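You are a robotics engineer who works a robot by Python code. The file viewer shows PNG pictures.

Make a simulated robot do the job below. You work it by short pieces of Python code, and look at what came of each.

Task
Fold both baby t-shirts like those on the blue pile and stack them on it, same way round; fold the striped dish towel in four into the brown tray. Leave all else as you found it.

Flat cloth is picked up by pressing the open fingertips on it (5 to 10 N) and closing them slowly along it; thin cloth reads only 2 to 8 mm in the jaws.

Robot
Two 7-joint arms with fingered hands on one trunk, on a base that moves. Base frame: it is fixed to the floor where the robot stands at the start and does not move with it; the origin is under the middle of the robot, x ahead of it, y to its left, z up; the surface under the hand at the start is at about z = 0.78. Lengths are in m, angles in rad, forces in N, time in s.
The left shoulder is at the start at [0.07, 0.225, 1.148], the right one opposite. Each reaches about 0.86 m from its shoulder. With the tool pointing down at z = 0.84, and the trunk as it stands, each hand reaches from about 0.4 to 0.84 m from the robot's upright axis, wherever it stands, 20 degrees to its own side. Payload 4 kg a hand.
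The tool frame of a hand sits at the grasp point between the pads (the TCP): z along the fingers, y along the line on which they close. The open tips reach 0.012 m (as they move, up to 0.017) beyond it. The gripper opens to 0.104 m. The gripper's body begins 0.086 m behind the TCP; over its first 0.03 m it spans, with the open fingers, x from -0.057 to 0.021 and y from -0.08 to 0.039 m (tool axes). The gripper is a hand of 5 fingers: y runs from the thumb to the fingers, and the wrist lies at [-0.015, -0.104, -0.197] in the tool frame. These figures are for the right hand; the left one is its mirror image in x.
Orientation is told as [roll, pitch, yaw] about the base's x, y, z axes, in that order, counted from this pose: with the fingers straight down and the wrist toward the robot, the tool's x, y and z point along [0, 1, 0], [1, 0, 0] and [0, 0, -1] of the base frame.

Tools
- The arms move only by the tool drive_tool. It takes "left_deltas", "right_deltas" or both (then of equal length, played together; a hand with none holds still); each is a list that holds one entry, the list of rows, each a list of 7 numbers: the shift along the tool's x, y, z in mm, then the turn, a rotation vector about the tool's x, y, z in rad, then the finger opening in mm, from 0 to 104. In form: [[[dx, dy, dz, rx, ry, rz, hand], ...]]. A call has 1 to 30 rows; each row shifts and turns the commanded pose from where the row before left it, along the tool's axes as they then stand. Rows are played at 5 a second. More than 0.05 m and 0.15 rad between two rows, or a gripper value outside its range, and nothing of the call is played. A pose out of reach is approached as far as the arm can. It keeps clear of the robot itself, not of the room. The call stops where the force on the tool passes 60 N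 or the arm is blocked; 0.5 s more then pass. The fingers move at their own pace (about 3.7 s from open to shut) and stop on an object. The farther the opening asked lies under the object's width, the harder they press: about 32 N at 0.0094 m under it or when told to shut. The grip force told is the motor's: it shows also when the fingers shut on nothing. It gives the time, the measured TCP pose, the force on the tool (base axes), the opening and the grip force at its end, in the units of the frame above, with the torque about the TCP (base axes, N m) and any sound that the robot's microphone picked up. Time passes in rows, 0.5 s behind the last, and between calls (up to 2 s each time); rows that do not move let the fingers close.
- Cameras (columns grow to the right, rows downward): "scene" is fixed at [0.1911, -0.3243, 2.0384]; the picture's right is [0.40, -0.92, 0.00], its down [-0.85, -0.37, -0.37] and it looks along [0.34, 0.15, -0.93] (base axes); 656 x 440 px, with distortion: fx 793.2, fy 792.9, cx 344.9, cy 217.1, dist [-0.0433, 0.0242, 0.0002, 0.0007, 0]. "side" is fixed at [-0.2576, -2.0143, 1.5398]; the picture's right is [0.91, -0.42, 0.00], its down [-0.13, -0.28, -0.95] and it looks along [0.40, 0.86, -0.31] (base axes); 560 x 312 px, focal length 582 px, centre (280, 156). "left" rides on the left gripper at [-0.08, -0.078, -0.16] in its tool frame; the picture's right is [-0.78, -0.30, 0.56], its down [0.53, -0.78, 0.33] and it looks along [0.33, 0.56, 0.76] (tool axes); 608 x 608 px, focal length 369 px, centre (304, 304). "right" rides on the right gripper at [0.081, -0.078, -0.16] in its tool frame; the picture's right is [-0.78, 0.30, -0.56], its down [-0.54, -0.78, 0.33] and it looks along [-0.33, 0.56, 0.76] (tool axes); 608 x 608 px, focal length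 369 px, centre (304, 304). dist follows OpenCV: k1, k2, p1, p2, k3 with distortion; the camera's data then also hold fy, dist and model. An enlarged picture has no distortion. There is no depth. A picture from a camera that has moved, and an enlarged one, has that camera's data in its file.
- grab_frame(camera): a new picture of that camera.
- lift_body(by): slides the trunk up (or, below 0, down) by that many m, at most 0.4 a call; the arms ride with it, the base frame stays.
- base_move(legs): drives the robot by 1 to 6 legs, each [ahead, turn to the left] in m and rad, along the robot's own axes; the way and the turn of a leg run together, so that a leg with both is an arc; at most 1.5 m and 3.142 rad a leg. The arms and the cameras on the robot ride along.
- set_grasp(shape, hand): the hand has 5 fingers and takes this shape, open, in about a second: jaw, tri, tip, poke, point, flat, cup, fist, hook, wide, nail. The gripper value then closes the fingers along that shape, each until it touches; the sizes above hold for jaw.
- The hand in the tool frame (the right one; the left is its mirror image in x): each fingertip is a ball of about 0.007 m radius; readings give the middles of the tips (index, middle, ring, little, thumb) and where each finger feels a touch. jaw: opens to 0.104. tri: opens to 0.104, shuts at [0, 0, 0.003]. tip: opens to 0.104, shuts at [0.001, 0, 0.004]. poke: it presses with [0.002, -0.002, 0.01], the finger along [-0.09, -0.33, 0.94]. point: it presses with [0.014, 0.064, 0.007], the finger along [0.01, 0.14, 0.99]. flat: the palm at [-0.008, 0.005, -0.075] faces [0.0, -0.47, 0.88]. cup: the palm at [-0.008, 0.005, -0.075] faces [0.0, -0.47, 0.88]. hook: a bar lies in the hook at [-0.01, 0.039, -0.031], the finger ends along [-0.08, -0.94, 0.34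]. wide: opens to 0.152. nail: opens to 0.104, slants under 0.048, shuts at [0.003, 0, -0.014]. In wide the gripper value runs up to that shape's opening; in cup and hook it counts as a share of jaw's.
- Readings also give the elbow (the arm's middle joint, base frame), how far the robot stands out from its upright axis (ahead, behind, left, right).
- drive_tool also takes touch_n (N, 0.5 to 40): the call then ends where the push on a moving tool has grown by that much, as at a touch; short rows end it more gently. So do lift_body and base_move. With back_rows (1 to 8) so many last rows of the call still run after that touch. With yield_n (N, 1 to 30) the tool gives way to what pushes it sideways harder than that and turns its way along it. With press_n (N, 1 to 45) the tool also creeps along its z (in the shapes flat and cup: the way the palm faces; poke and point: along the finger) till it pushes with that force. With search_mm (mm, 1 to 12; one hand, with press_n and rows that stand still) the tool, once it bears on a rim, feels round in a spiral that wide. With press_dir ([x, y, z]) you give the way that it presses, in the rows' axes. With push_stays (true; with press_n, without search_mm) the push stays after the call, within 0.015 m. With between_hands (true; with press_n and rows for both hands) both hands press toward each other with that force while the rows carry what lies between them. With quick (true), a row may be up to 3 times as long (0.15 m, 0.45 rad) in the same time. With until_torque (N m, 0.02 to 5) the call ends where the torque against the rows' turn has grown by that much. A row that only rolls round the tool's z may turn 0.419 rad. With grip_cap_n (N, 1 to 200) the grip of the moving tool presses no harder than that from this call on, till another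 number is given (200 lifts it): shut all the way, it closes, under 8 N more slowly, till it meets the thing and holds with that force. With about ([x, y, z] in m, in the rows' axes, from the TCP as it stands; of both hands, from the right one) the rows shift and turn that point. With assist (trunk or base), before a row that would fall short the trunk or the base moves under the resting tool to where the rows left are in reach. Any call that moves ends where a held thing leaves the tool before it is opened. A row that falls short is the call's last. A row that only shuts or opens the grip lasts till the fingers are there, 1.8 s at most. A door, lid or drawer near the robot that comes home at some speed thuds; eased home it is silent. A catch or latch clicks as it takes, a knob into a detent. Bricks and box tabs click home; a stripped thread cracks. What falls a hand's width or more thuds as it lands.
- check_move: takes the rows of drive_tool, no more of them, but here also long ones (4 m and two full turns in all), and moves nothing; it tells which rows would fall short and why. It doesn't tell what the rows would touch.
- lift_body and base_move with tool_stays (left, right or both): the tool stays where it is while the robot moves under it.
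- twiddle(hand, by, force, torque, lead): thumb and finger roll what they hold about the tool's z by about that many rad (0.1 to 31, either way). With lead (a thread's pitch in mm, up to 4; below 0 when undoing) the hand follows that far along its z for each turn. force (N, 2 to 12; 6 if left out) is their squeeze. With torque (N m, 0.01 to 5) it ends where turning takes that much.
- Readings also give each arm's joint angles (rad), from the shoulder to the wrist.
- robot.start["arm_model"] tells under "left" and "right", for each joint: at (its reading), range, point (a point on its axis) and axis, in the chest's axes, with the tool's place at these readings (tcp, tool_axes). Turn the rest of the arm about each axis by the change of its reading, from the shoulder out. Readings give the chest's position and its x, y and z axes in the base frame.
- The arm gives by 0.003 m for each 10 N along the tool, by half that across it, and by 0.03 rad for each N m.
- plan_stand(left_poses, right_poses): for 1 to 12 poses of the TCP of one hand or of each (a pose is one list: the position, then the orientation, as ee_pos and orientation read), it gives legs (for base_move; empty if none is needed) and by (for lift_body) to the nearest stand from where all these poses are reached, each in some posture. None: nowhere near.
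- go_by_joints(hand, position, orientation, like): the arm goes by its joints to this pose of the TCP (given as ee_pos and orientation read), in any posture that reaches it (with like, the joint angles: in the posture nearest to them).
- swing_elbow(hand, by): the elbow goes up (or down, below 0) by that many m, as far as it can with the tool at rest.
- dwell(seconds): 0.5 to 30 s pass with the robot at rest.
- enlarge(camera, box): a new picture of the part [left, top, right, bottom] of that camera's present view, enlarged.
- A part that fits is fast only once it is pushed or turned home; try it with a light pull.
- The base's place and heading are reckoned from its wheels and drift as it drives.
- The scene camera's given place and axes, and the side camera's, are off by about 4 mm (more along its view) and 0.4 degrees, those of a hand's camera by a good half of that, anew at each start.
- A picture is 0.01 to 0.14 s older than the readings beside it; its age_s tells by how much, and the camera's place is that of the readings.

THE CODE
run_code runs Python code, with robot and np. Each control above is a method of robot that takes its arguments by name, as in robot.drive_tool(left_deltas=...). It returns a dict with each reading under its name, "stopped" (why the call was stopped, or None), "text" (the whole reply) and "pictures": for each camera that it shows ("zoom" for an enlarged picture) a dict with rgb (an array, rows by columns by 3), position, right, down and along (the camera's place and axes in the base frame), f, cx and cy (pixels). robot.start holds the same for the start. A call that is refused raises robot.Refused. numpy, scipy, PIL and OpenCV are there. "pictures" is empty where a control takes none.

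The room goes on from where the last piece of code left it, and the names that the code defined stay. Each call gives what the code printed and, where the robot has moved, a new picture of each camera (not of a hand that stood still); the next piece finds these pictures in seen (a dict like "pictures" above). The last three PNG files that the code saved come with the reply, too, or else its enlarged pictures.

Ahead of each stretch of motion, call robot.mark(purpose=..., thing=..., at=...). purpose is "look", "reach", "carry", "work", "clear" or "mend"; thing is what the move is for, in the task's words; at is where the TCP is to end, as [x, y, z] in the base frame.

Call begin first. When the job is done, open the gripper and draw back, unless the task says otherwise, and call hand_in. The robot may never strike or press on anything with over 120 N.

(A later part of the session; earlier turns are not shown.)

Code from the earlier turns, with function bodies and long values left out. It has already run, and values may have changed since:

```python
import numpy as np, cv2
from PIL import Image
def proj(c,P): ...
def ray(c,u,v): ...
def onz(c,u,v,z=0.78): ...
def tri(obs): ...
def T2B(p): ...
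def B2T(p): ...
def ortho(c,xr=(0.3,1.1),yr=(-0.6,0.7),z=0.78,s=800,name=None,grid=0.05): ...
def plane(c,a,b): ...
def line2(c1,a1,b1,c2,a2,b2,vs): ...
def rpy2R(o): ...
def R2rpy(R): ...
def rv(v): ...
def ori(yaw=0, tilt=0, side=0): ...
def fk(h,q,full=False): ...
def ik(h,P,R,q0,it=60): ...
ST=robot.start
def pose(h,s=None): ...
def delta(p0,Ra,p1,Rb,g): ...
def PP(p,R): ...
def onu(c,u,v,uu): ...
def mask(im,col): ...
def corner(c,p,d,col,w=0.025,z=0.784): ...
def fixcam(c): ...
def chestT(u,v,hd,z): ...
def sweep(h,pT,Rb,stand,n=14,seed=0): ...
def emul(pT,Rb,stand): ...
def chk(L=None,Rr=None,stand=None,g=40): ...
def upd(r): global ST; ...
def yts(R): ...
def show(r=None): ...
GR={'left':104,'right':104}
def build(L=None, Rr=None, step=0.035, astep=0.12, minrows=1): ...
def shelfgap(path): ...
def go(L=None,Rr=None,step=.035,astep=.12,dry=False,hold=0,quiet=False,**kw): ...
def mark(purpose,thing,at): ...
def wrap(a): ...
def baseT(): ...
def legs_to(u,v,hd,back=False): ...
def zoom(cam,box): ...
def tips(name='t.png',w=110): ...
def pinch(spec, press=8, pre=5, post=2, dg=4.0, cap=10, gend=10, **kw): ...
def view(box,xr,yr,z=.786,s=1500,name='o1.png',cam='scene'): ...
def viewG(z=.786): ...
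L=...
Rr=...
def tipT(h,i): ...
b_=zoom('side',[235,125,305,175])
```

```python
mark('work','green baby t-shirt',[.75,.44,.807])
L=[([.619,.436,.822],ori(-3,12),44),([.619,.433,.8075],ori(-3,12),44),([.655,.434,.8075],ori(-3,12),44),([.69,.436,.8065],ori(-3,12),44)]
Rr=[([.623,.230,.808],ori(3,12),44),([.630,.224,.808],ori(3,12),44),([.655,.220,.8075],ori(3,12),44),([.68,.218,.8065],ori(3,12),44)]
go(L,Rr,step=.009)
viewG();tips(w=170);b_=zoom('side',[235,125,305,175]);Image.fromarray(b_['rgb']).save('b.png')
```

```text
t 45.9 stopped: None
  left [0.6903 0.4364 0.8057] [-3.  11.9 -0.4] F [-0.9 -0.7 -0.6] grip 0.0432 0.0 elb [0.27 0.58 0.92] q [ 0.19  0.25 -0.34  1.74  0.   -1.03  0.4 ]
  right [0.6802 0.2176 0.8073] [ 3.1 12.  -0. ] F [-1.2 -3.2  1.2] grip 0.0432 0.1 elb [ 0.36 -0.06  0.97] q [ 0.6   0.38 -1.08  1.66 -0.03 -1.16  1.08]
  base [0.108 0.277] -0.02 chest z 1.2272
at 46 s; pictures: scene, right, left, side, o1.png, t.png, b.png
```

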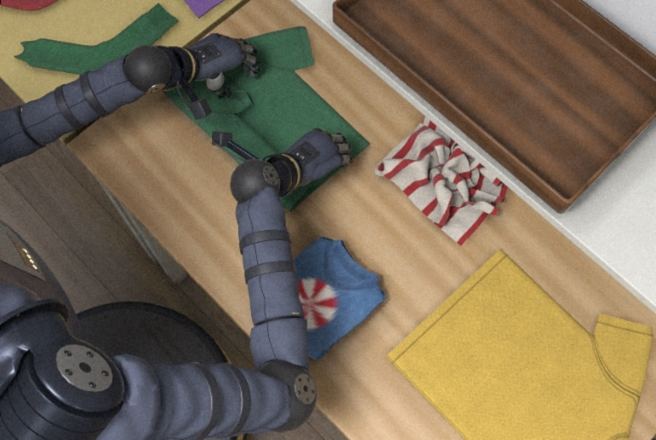

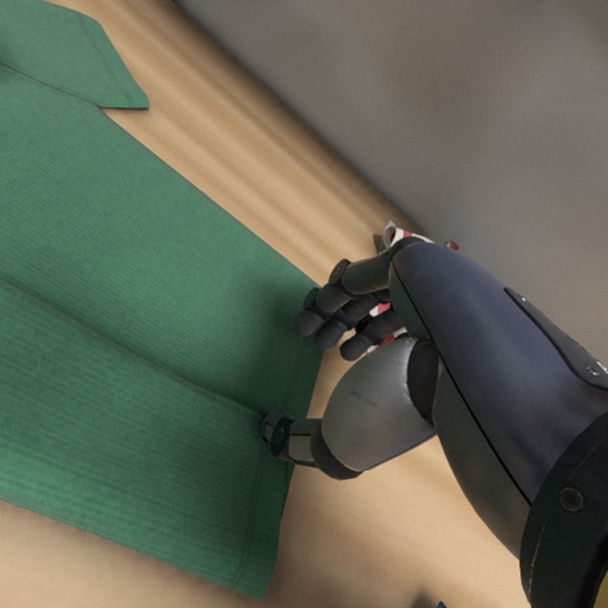

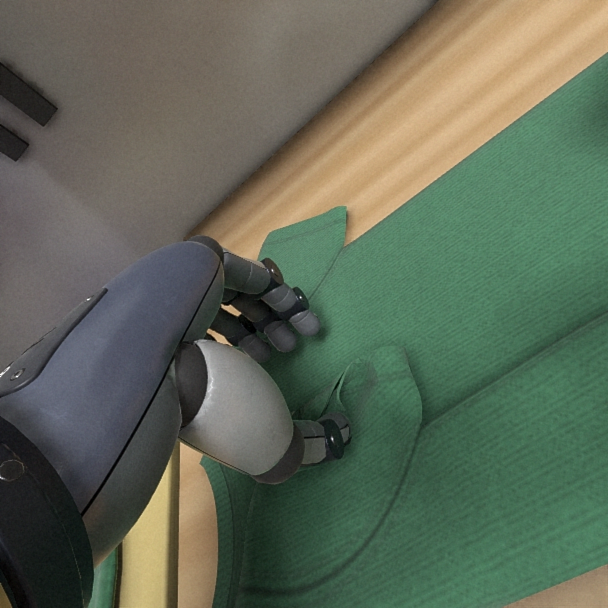

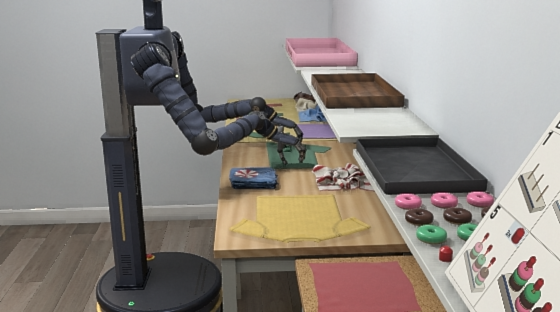

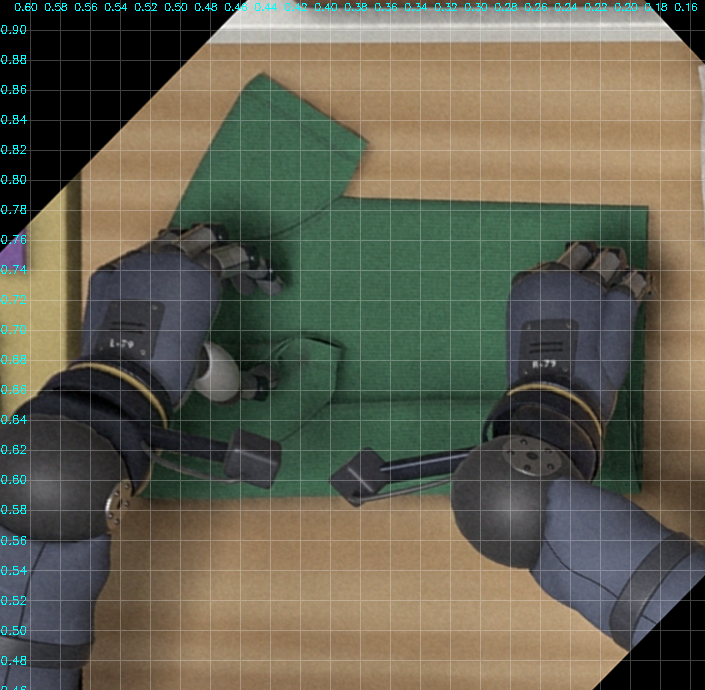

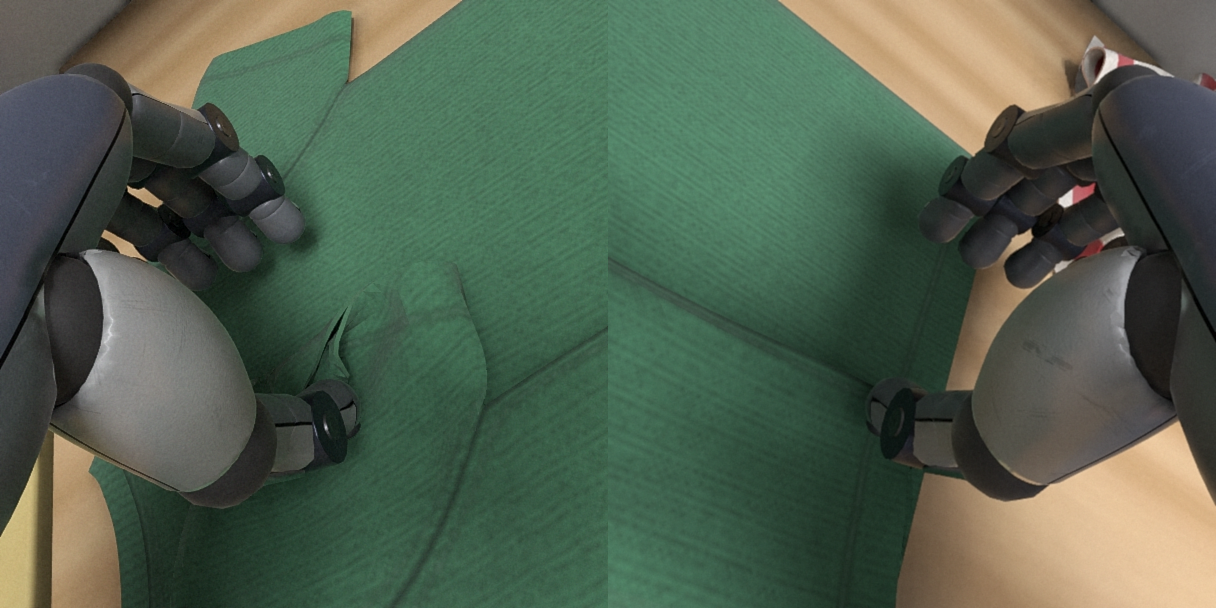

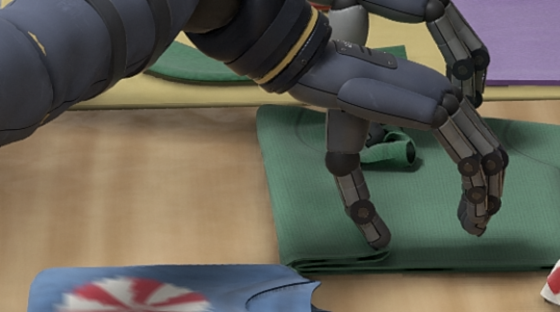

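```python
mark('reach','green baby t-shirt',[.822,.438,.795])
L=[([.72,.444,.8055],ori(-3,12),44),([.752,.448,.8055],ori(-3,12),44),([.785,.444,.814],ori(-3,8),44),([.812,.439,.812],ori(-3,4),44),([.822,.438,.801],ori(-3,2),44)]
Rr=[([.70,.217,.810],ori(3,10),40),([.72,.216,.814],ori(3,8),35),([.74,.215,.815],ori(3,5),31),([.753,.214,.810],ori(3,3),31),([.756,.214,.801],ori(3,2),31)]
go(L,Rr,step=.012,dry=True)
go(L,Rr,step=.012)
viewG();tips(w=170);b_=zoom('side',[255,115,345,175]);Image.fromarray(b_['rgb']).save('b.png')
```

```text
14 rows; shelf gap {'left': np.float64(0.037), 'right': np.float64(0.078)}
every row is in reach
t 49.1 stopped: None
  left [0.822  0.4378 0.8013] [-3.2  2.   0.4] F [-1.2  0.1  0.4] grip 0.0432 0.1 elb [0.41 0.54 0.99] q [ 0.71  0.17 -0.45  1.03  0.22 -0.99  0.3 ]
  right [0.7564 0.2129 0.8003] [2.8 2.  0.1] F [-0.5 -1.4  1. ] grip 0.032 0.0 elb [ 0.41 -0.01  1.01] q [ 0.79  0.23 -1.02  1.25  0.27 -1.08  0.84]
  base [0.108 0.277] -0.022 chest z 1.2275
at 49 s; pictures: scene, right, left, side, o1.png, t.png, b.png
```

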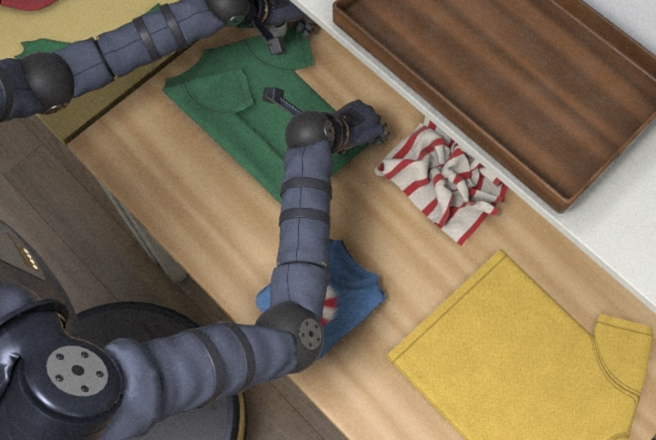

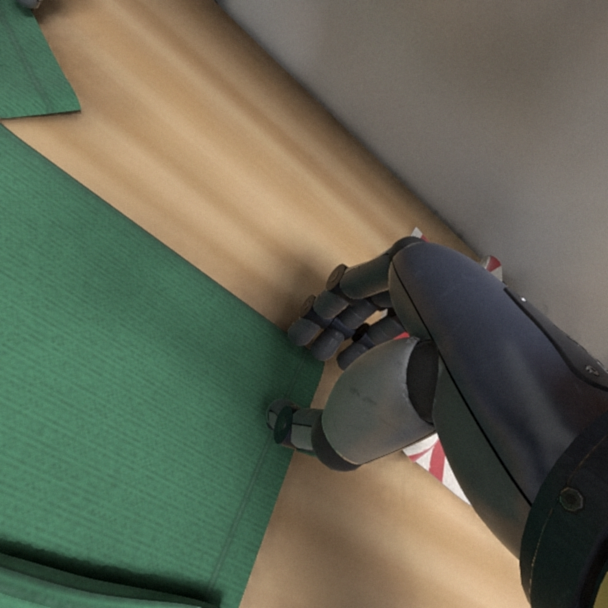

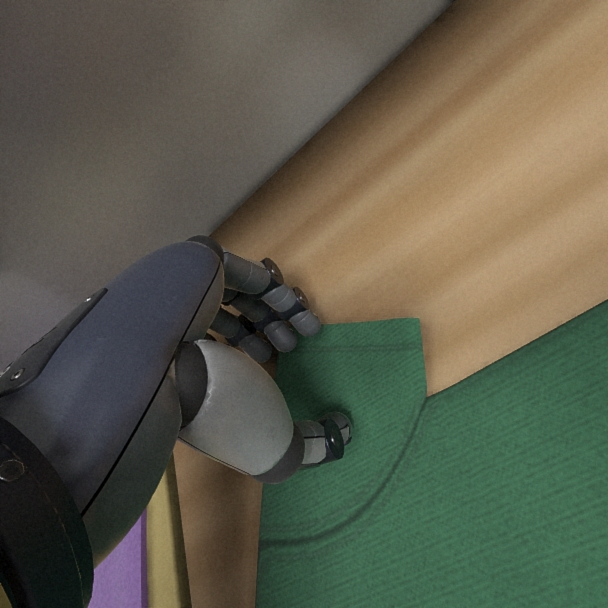

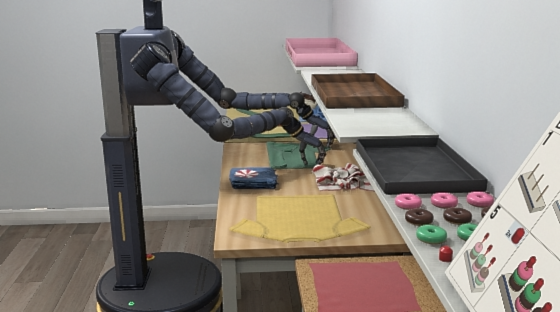

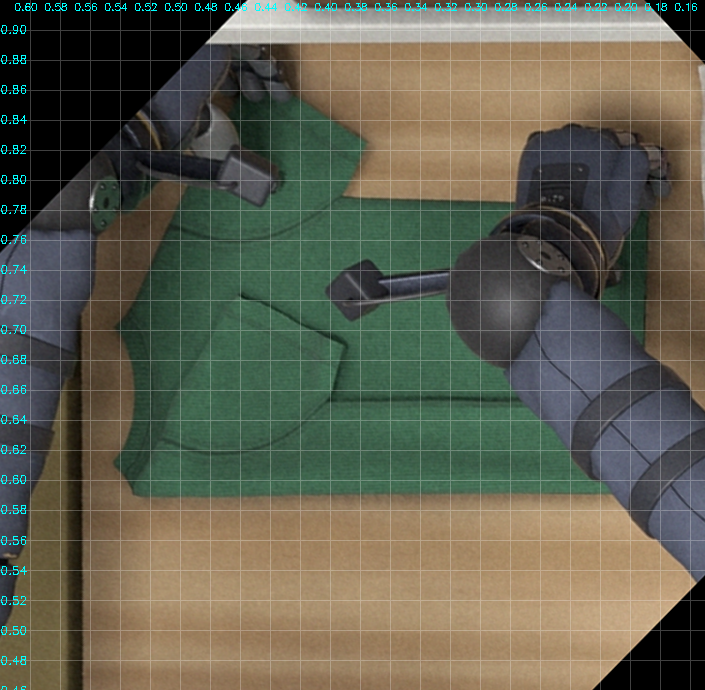

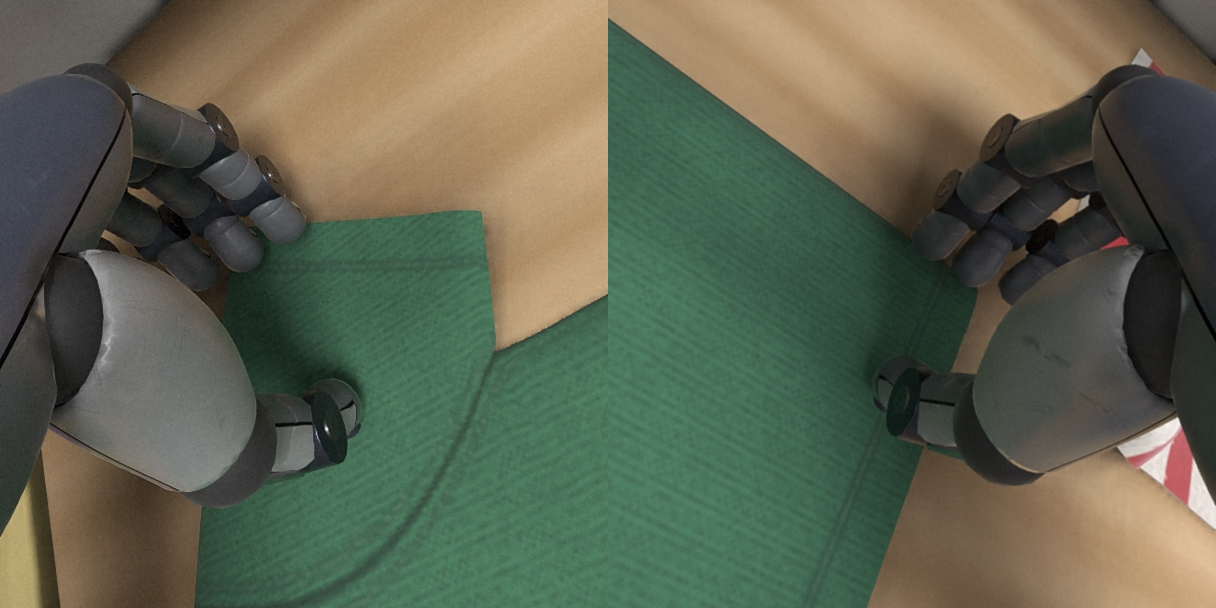

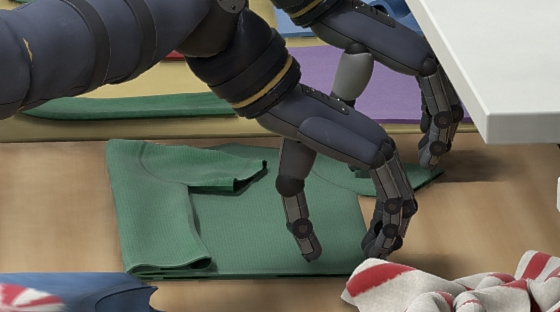

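```python
def pinch(spec,press=8,pre=5,post=2,dg=4.,cap=10,gend=10,shift={},**kw):
    rows={}
    for h,keep in spec.items():
        g=GR[h];R_=[];n=max(1,int((g-gend)//dg));d=(g-gend)/n
        for i in range(n):
            g-=d;R_.append([0,keep*d/2,0,0,0,0,g])
        rows[h]=R_
    n=max(len(v) for v in rows.values())
    for h in rows:
        rows[h]=[[0,0,0,0,0,0,GR[h]] for _ in range(pre+n-len(rows[h]))]+rows[h]+[[0,0,0,0,0,0,0]]*post
        if h in shift: rows[h][0][:3]=list(pose(h)[1].T@T2B(shift[h])*1000)
    r=upd(robot.drive_tool(**{h+'_deltas':[v] for h,v in rows.items()},press_n=press,grip_cap_n=cap,**kw))
    for h in rows:GR[h]=0
    show(r)
    for h in rows:print(h,r[h+'_fingertips'])
    return r
mark('work','green baby t-shirt',[.80,.438,.792])
pinch({'left':-1,'right':-1},shift={'left':[-.002,0,0],'right':[-.003,.001,0]})
tips(w=130);b_=zoom('side',[255,115,345,175]);Image.fromarray(b_['rgb']).save('b.png')
```

```text
t 52.8 stopped: None
  left [0.8049 0.4384 0.7909] [-3.1  2.8  0.1] F [0.8 0.4 8.1] grip 0.0152 9.3 elb [0.4  0.55 0.98] q [ 0.64  0.19 -0.44  1.11  0.2  -0.98  0.32]
  right [0.7437 0.2145 0.7914] [2.8 2.7 0.1] F [ 2.2 -0.6  8.2] grip 0.0112 10.1 elb [ 0.4  -0.02  1.  ] q [ 0.76  0.24 -1.02  1.28  0.24 -1.08  0.87]
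  base [0.108 0.277] -0.02 chest z 1.2276
left [[-0.0066, 0.0112, 0.0027], [0.0107, 0.0117, 0.0017], [0.0262, 0.0097, 0.0003], [0.043, 0.0116, -0.0121], [-0.0011, -0.0056, 0.0]]
right [[0.0049, 0.0098, 0.003], [-0.0107, 0.0114, 0.0033], [-0.0265, 0.0084, 0.0012], [-0.0419, 0.0103, -0.0121], [0.0005, -0.0055, 0.0001]]
at 53 s; pictures: scene, right, left, side, t.png, b.png
```

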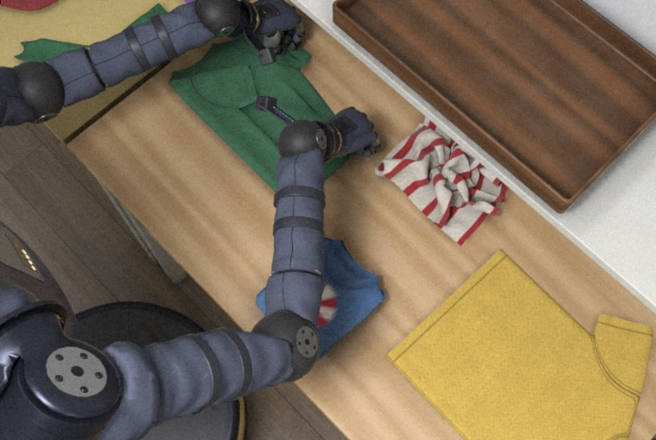

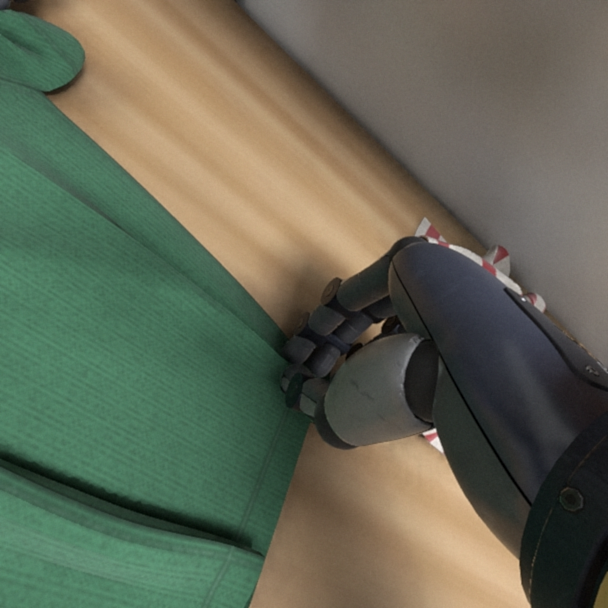

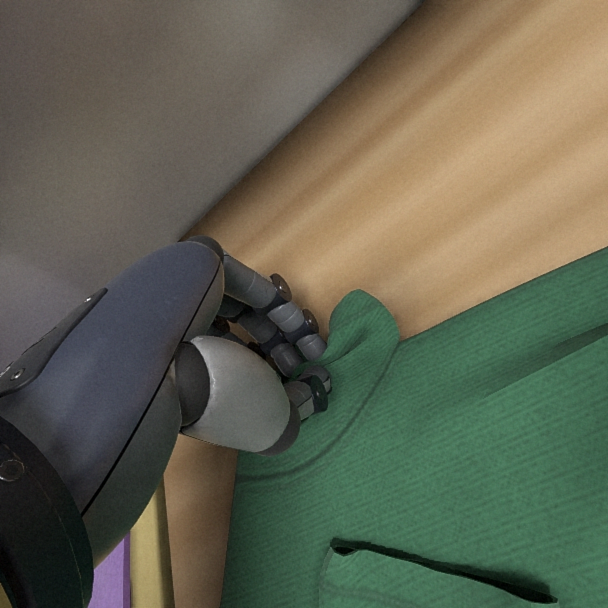

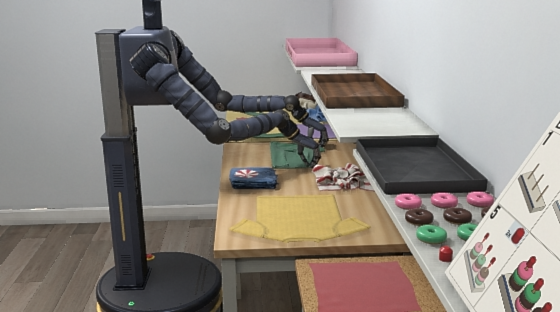

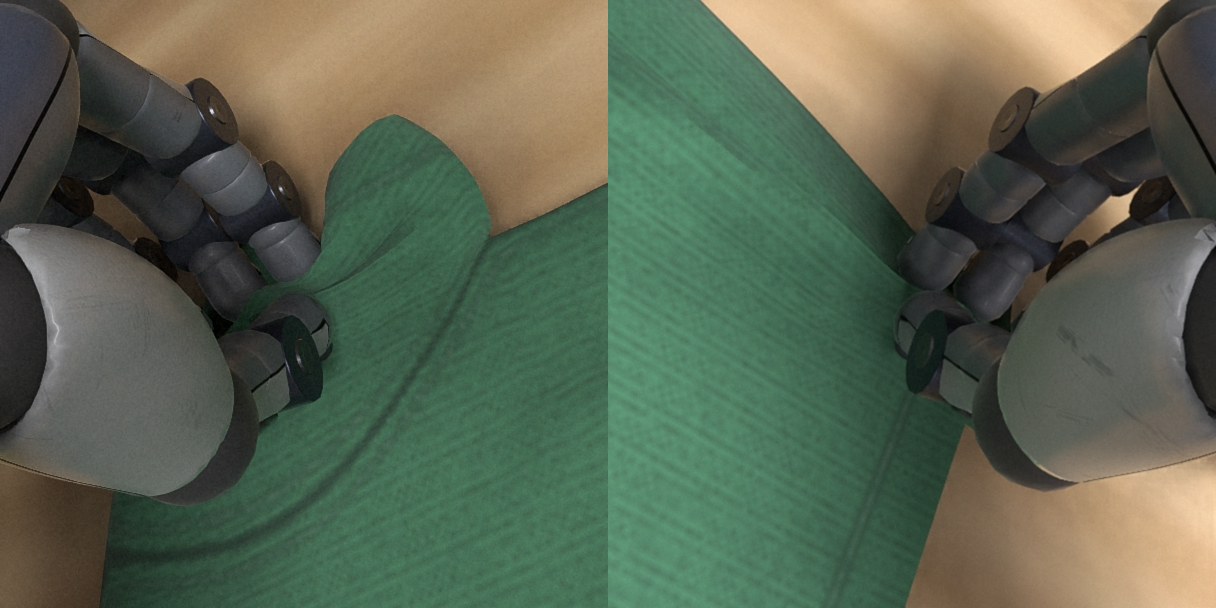

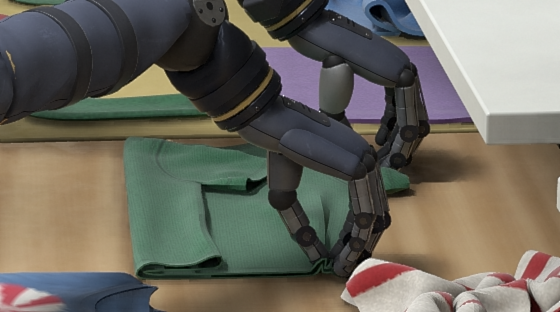

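```python
viewG()
a=ortho(seen['left'],(0.6,0.9),(0.3,0.56),z=0.784,s=2000,grid=0.02);b_=ortho(seen['right'],(0.6,0.9),(0.16,0.42),z=0.784,s=2000,grid=0.02)
Image.fromarray(np.hstack([a,b_])).save('o2.png')
```

```text
at 53 s; pictures: o1.png, o2.png
```

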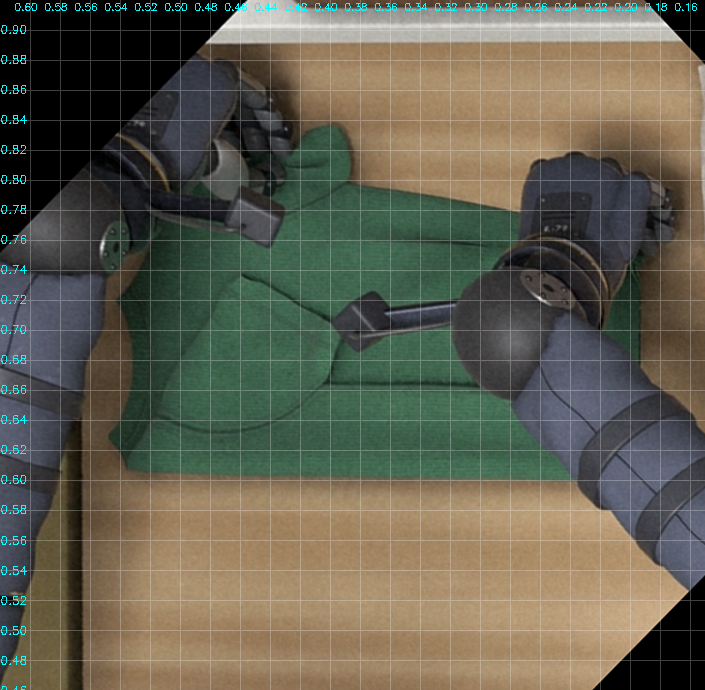

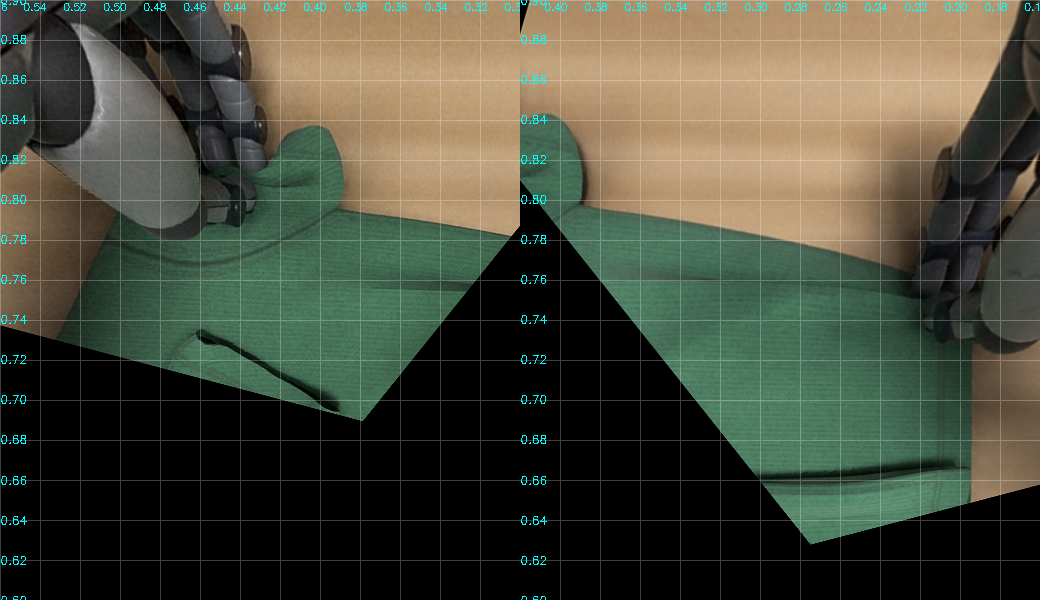

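```python
mark('work','green baby t-shirt',[.703,.441,.812])
L=[([.798,.439,.804],ori(-3,3),0),([.783,.440,.823],ori(-3,5),0),([.758,.441,.835],ori(-3,7),0),([.732,.442,.835],ori(-3,9),0),([.713,.443,.826],ori(-3,11),0),([.703,.443,.814],ori(-3,12),0)]
Rr=[([.742,.2145,.797],ori(3,3),0),([.738,.214,.803],ori(3,5),0),([.732,.214,.807],ori(3,7),0),([.725,.214,.808],ori(3,9),0),([.719,.214,.807],ori(3,11),0),([.716,.214,.805],ori(3,12),0)]
go(L,Rr,step=.014,astep=.08)
viewG();tips(w=170);b_=zoom('side',[255,115,345,175]);Image.fromarray(b_['rgb']).save('b.png')
```

```text
t 55.8 stopped: None
  left [0.7016 0.4428 0.8089] [-2.9 10.9 -0. ] F [-0.1  0.6  0. ] grip 0.0066 9.9 elb [0.29 0.6  0.93] q [ 0.27  0.34 -0.44  1.71  0.05 -1.05  0.5 ]
  right [0.7151 0.214  0.7988] [ 2.9 11.1 -0.2] F [ 1.3 -2.5  1. ] grip 0.0053 9.7 elb [ 0.37 -0.04  0.98] q [ 0.64  0.32 -1.04  1.51  0.01 -1.08  1.01]
  base [0.108 0.277] -0.022 chest z 1.2274
at 56 s; pictures: scene, right, left, side, o1.png, t.png, b.png
```

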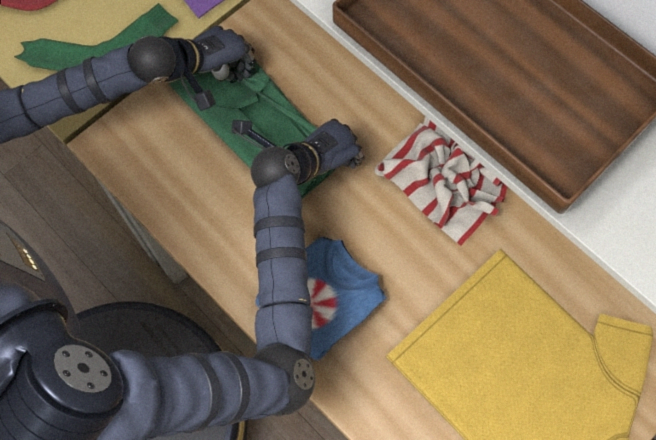

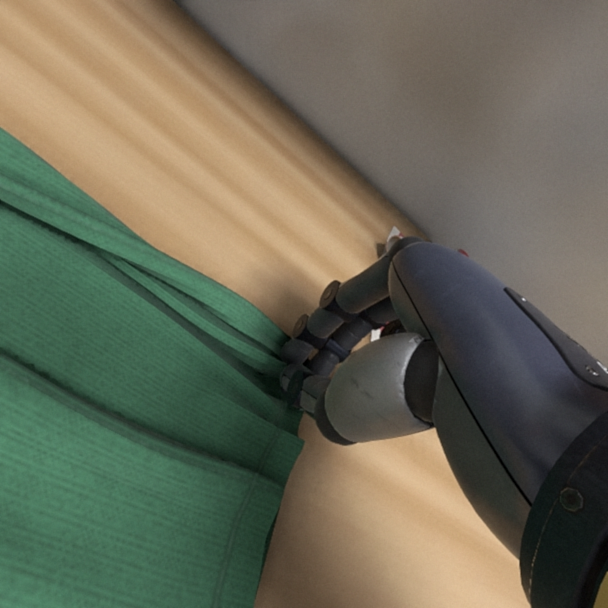

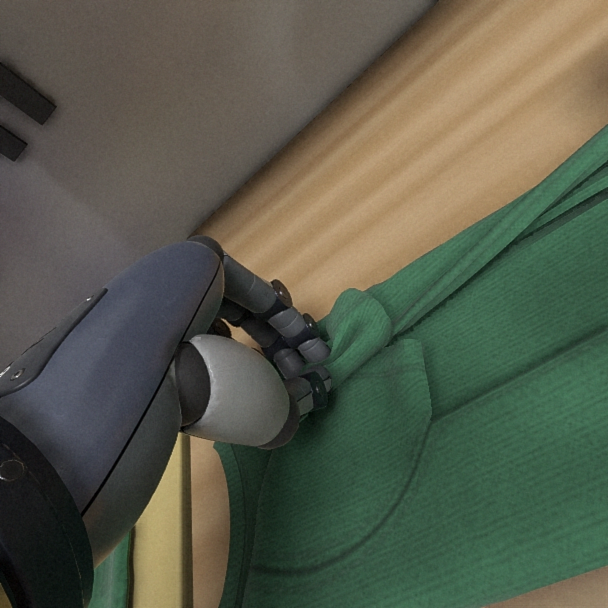

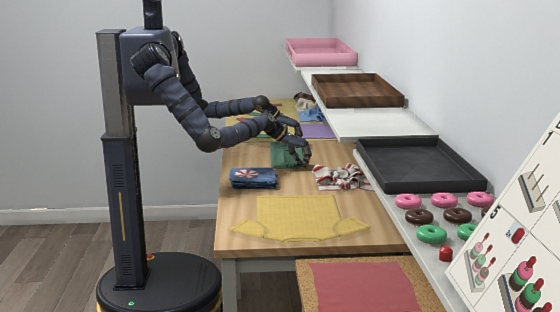

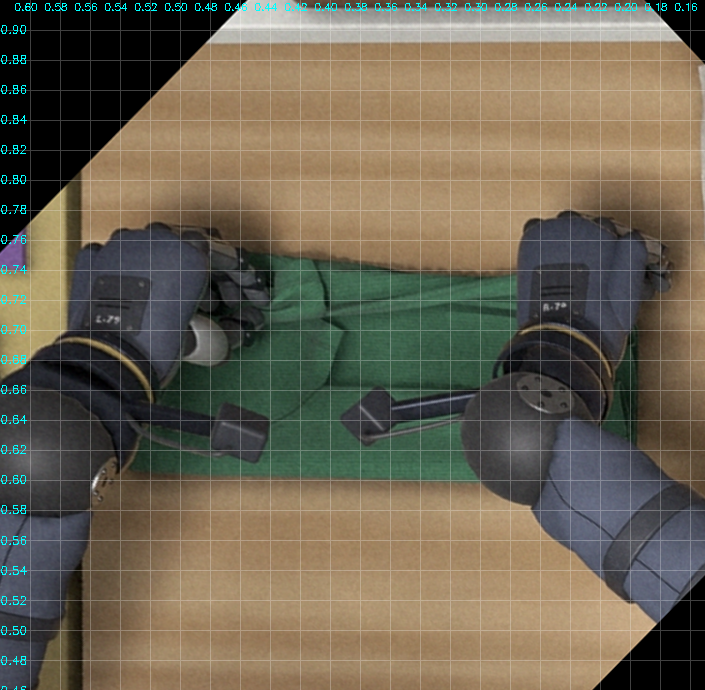

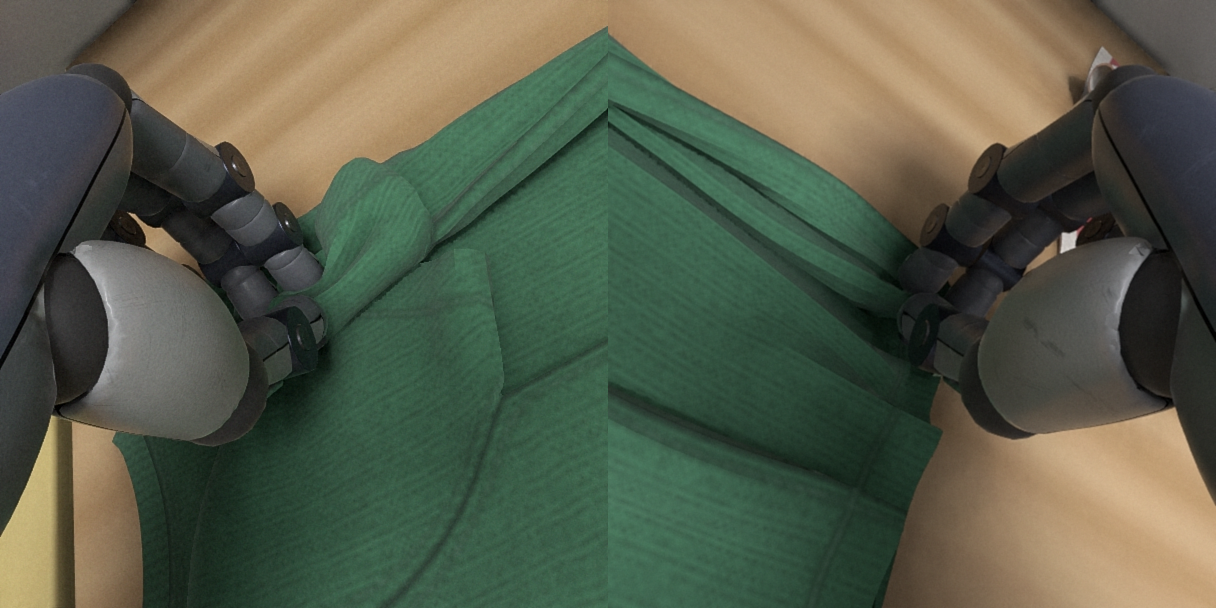

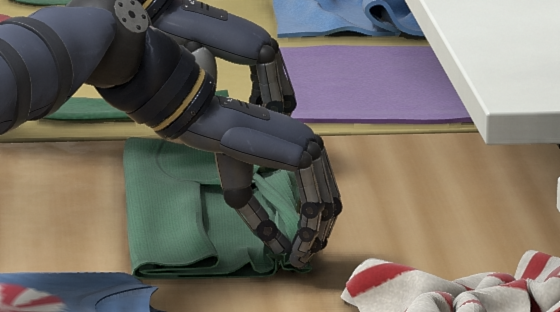

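```python
mark('mend','green baby t-shirt',[.705,.214,.808])
Rr=[([.719,.213,.809],ori(3,9),0),([.727,.212,.819],ori(3,8),0),([.727,.212,.826],ori(3,8),0),([.716,.212,.824],ori(3,10),0),([.708,.212,.817],ori(3,12),0),([.704,.212,.809],ori(3,12),0)]
go(None,Rr,step=.012,astep=.08)
viewG();tips(w=170);b_=zoom('side',[255,135,325,175]);Image.fromarray(b_['rgb']).save('b.png')
```

```text
t 57.6 stopped: None
  left [0.7017 0.4425 0.8092] [-2.9 10.9 -0. ] F [-0.   0.3 -0.4] grip 0.0066 10.1 elb [0.29 0.6  0.93] q [ 0.27  0.34 -0.44  1.71  0.06 -1.05  0.5 ]
  right [0.7044 0.2119 0.8089] [ 2.9 12.3  0.1] F [-0.5 -0.5  0.9] grip 0.0053 10.0 elb [ 0.37 -0.05  0.98] q [ 0.62  0.36 -1.04  1.58 -0.   -1.11  1.03]
  base [0.108 0.277] -0.022 chest z 1.2266
at 58 s; pictures: scene, right, side, o1.png, t.png, b.png
```

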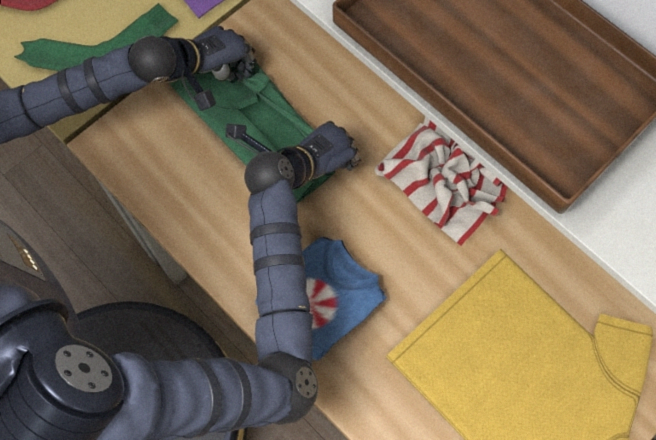

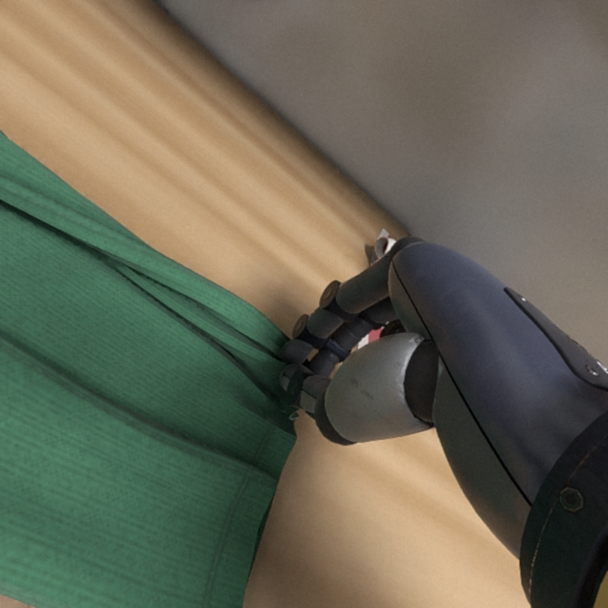

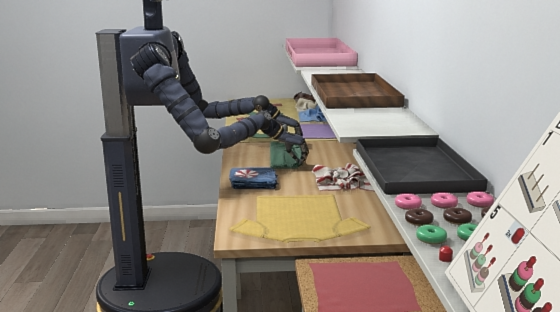

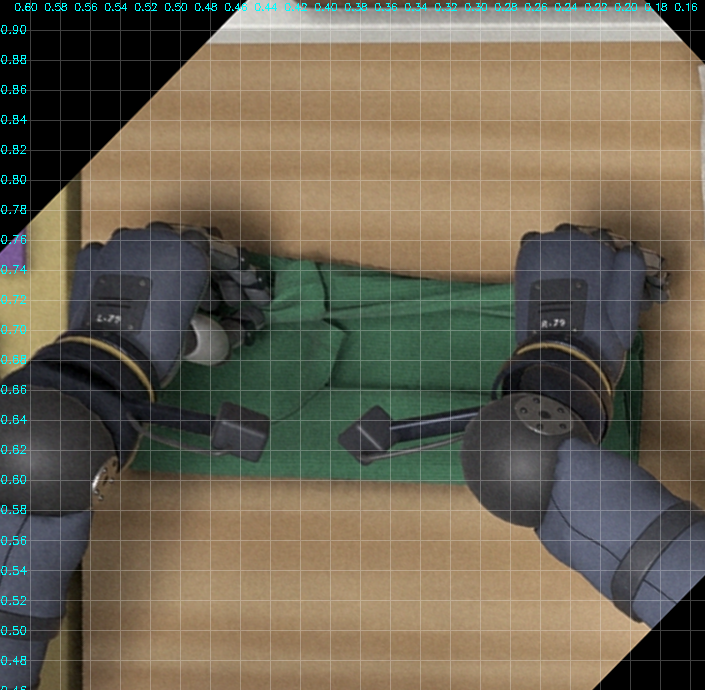

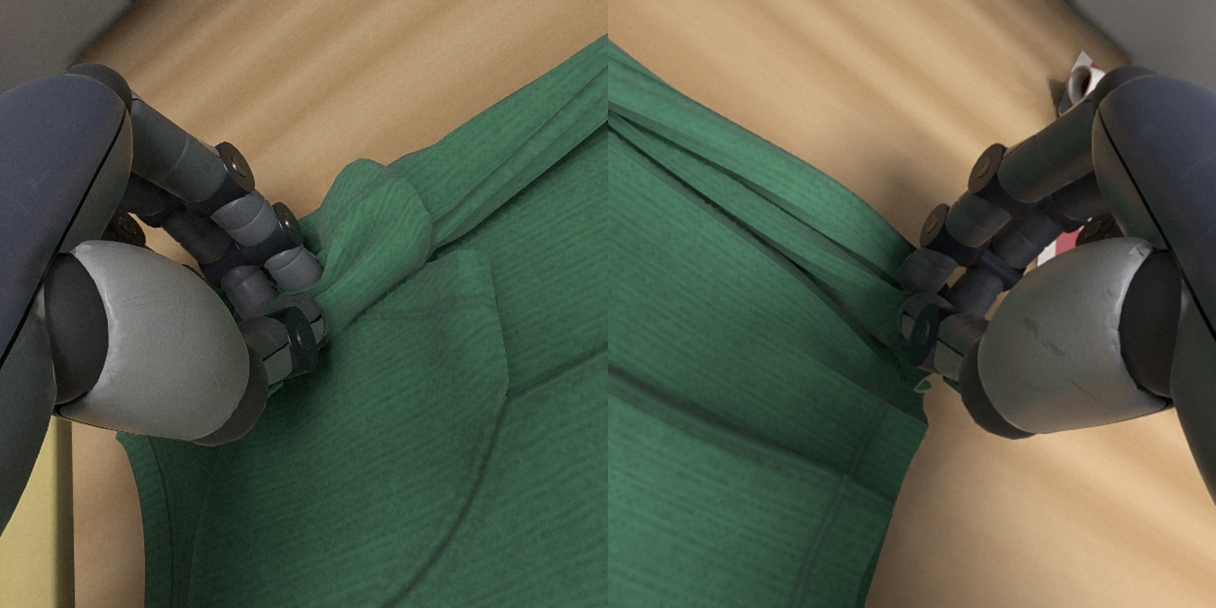

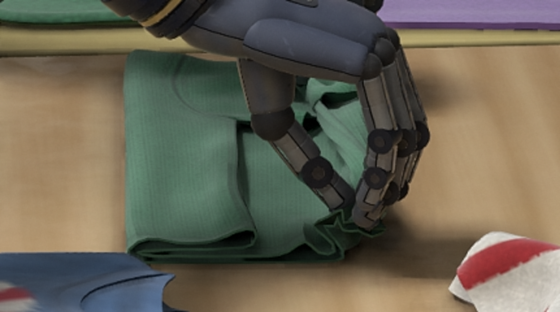

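```python
mark('mend','green baby t-shirt',[.70,.214,.809])
Rr=[([.725,.212,.806],ori(3,6),0),([.752,.212,.802],ori(3,0),0)]
go(None,Rr,step=.012,astep=.08)
A=zoom('side',[255,135,325,175]);A2=zoom('right',[118,200,458,540])
Rr=[([.748,.212,.810],ori(3,0),0),([.738,.212,.819],ori(3,3),0),([.723,.212,.823],ori(3,6),0),([.709,.212,.819],ori(3,9),0),([.700,.212,.811],ori(3,12),0)]
go(None,Rr,step=.014,astep=.08)
B=zoom('side',[255,135,325,175]);B2=zoom('right',[118,200,458,540])
viewG();Image.fromarray(np.hstack([A2['rgb'],B2['rgb']])).save('t.png');Image.fromarray(np.hstack([A['rgb'],B['rgb']])).save('b.png')
```

```text
t 59.2 stopped: None
  left [0.7016 0.4424 0.8091] [-2.9 10.9 -0. ] F [ 0.2  0.1 -0.1] grip 0.0066 9.8 elb [0.29 0.6  0.93] q [ 0.27  0.34 -0.44  1.71  0.06 -1.05  0.5 ]
  right [0.7519 0.212  0.8028] [ 3.3 -0.1  0. ] F [-0.5  0.4 -0.7] grip 0.0053 10.2 elb [ 0.41 -0.01  1.01] q [ 0.8   0.23 -1.    1.25  0.31 -1.12  0.8 ]
  base [0.108 0.277] -0.02 chest z 1.2266
t 60.9 stopped: None
  left [0.7015 0.4425 0.8092] [-2.9 10.9 -0. ] F [-0.5  0.1 -0.2] grip 0.0066 10.2 elb [0.29 0.6  0.93] q [ 0.27  0.34 -0.44  1.71  0.05 -1.05  0.5 ]
  right [0.6997 0.2123 0.8105] [ 3.1 12.2 -0.1] F [ 2.  -1.5  2.8] grip 0.0053 10.6 elb [ 0.36 -0.05  0.98] q [ 0.62  0.36 -1.05  1.6  -0.01 -1.12  1.04]
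  base [0.108 0.277] -0.022 chest z 1.2277
at 61 s; pictures: scene, right, side, o1.png, t.png, b.png
```

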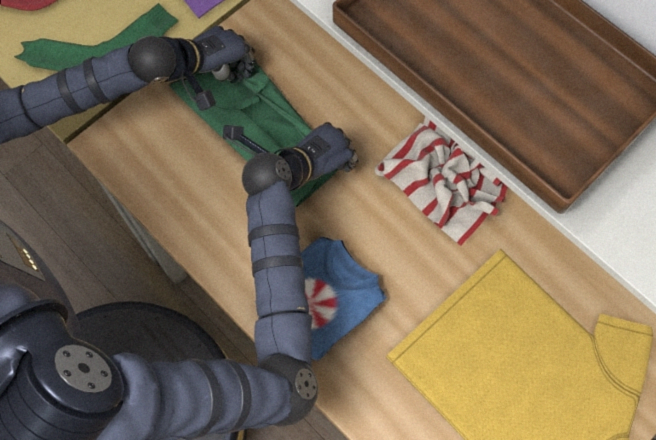

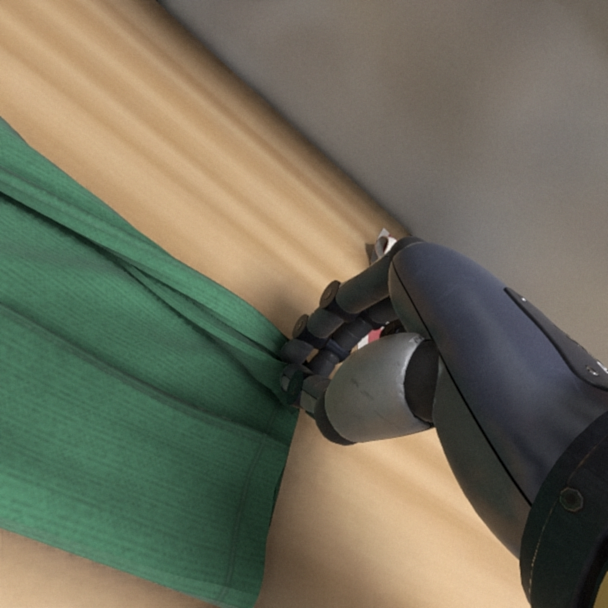

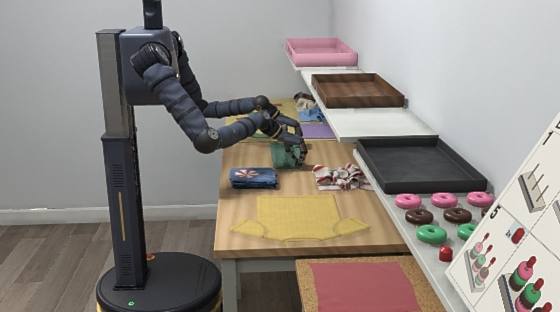

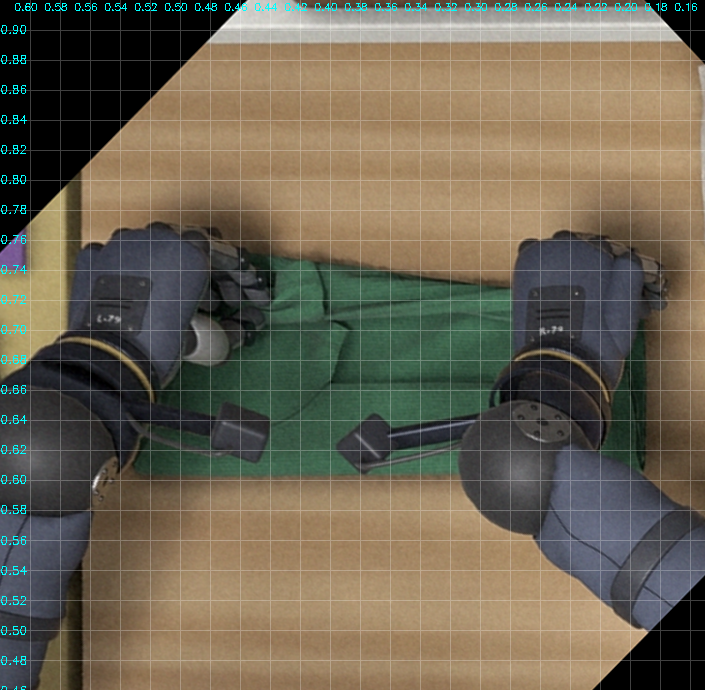

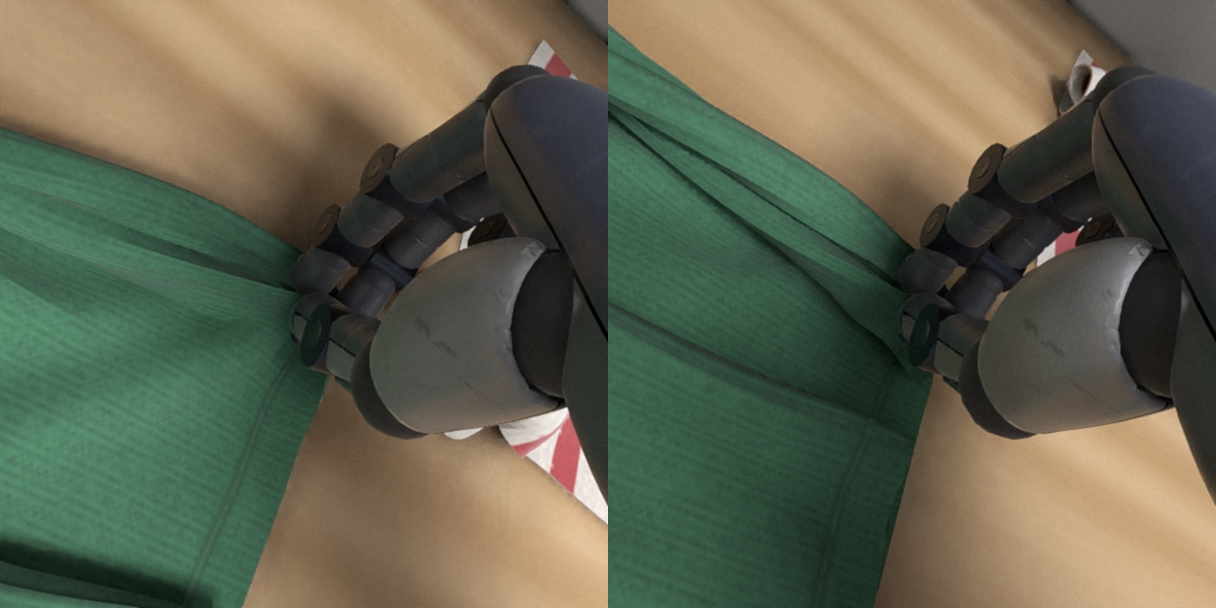

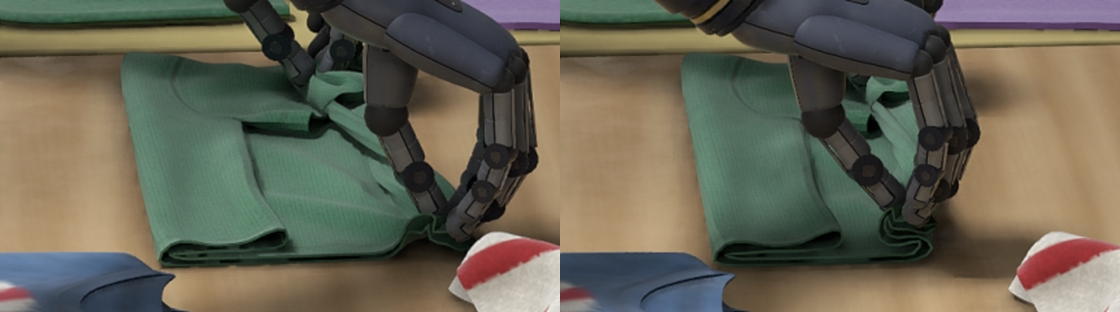

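```python
mark('work','green baby t-shirt',[.737,.43,.81])
L=[([.701,.443,.812],ori(-3,10),12),([.700,.443,.818],ori(-3,7),20),([.702,.442,.828],ori(-3,3),28),([.715,.438,.836],ori(-3,-2),36),([.733,.432,.832],ori(-3,-7),42),([.742,.428,.82],ori(-3,-12),44)]
Rr=[([.699,.212,.813],ori(3,10),12),([.698,.212,.819],ori(3,7),20),([.699,.213,.827],ori(3,3),28),([.705,.216,.833],ori(3,-2),36),([.714,.220,.829],ori(3,-7),42),([.720,.222,.818],ori(3,-12),44)]
go(L,Rr,step=.02,astep=.1,dry=True)
go(L,Rr,step=.02,astep=.1)
print(tipT('right',0),tipT('left',0))
viewG();tips(w=170);b_=zoom('side',[255,135,325,175]);Image.fromarray(b_['rgb']).save('b.png')
```

```text
6 rows; shelf gap {'left': np.float64(0.025), 'right': np.float64(0.045)}
every row is in reach
t 62.7 stopped: None
  left [0.7428 0.4284 0.8197] [ -2.9 -11.8   0.1] F [-1.4 -0.7  0.8] grip 0.0422 0.1 elb [0.4  0.56 0.98] q [ 0.65  0.21 -0.46  1.3   0.29 -1.39  0.34]
  right [0.7206 0.2218 0.8179] [  2.8 -12.4  -0.1] F [-0.5 -1.5  0.5] grip 0.0426 0.1 elb [0.43 0.   1.02] q [ 0.85  0.19 -0.97  1.24  0.48 -1.34  0.73]
  base [0.108 0.277] -0.02 chest z 1.2277
[0.74832579 0.22895406 0.80732317] [0.77100368 0.42075715 0.80995017]
at 63 s; pictures: scene, right, left, side, o1.png, t.png, b.png
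```

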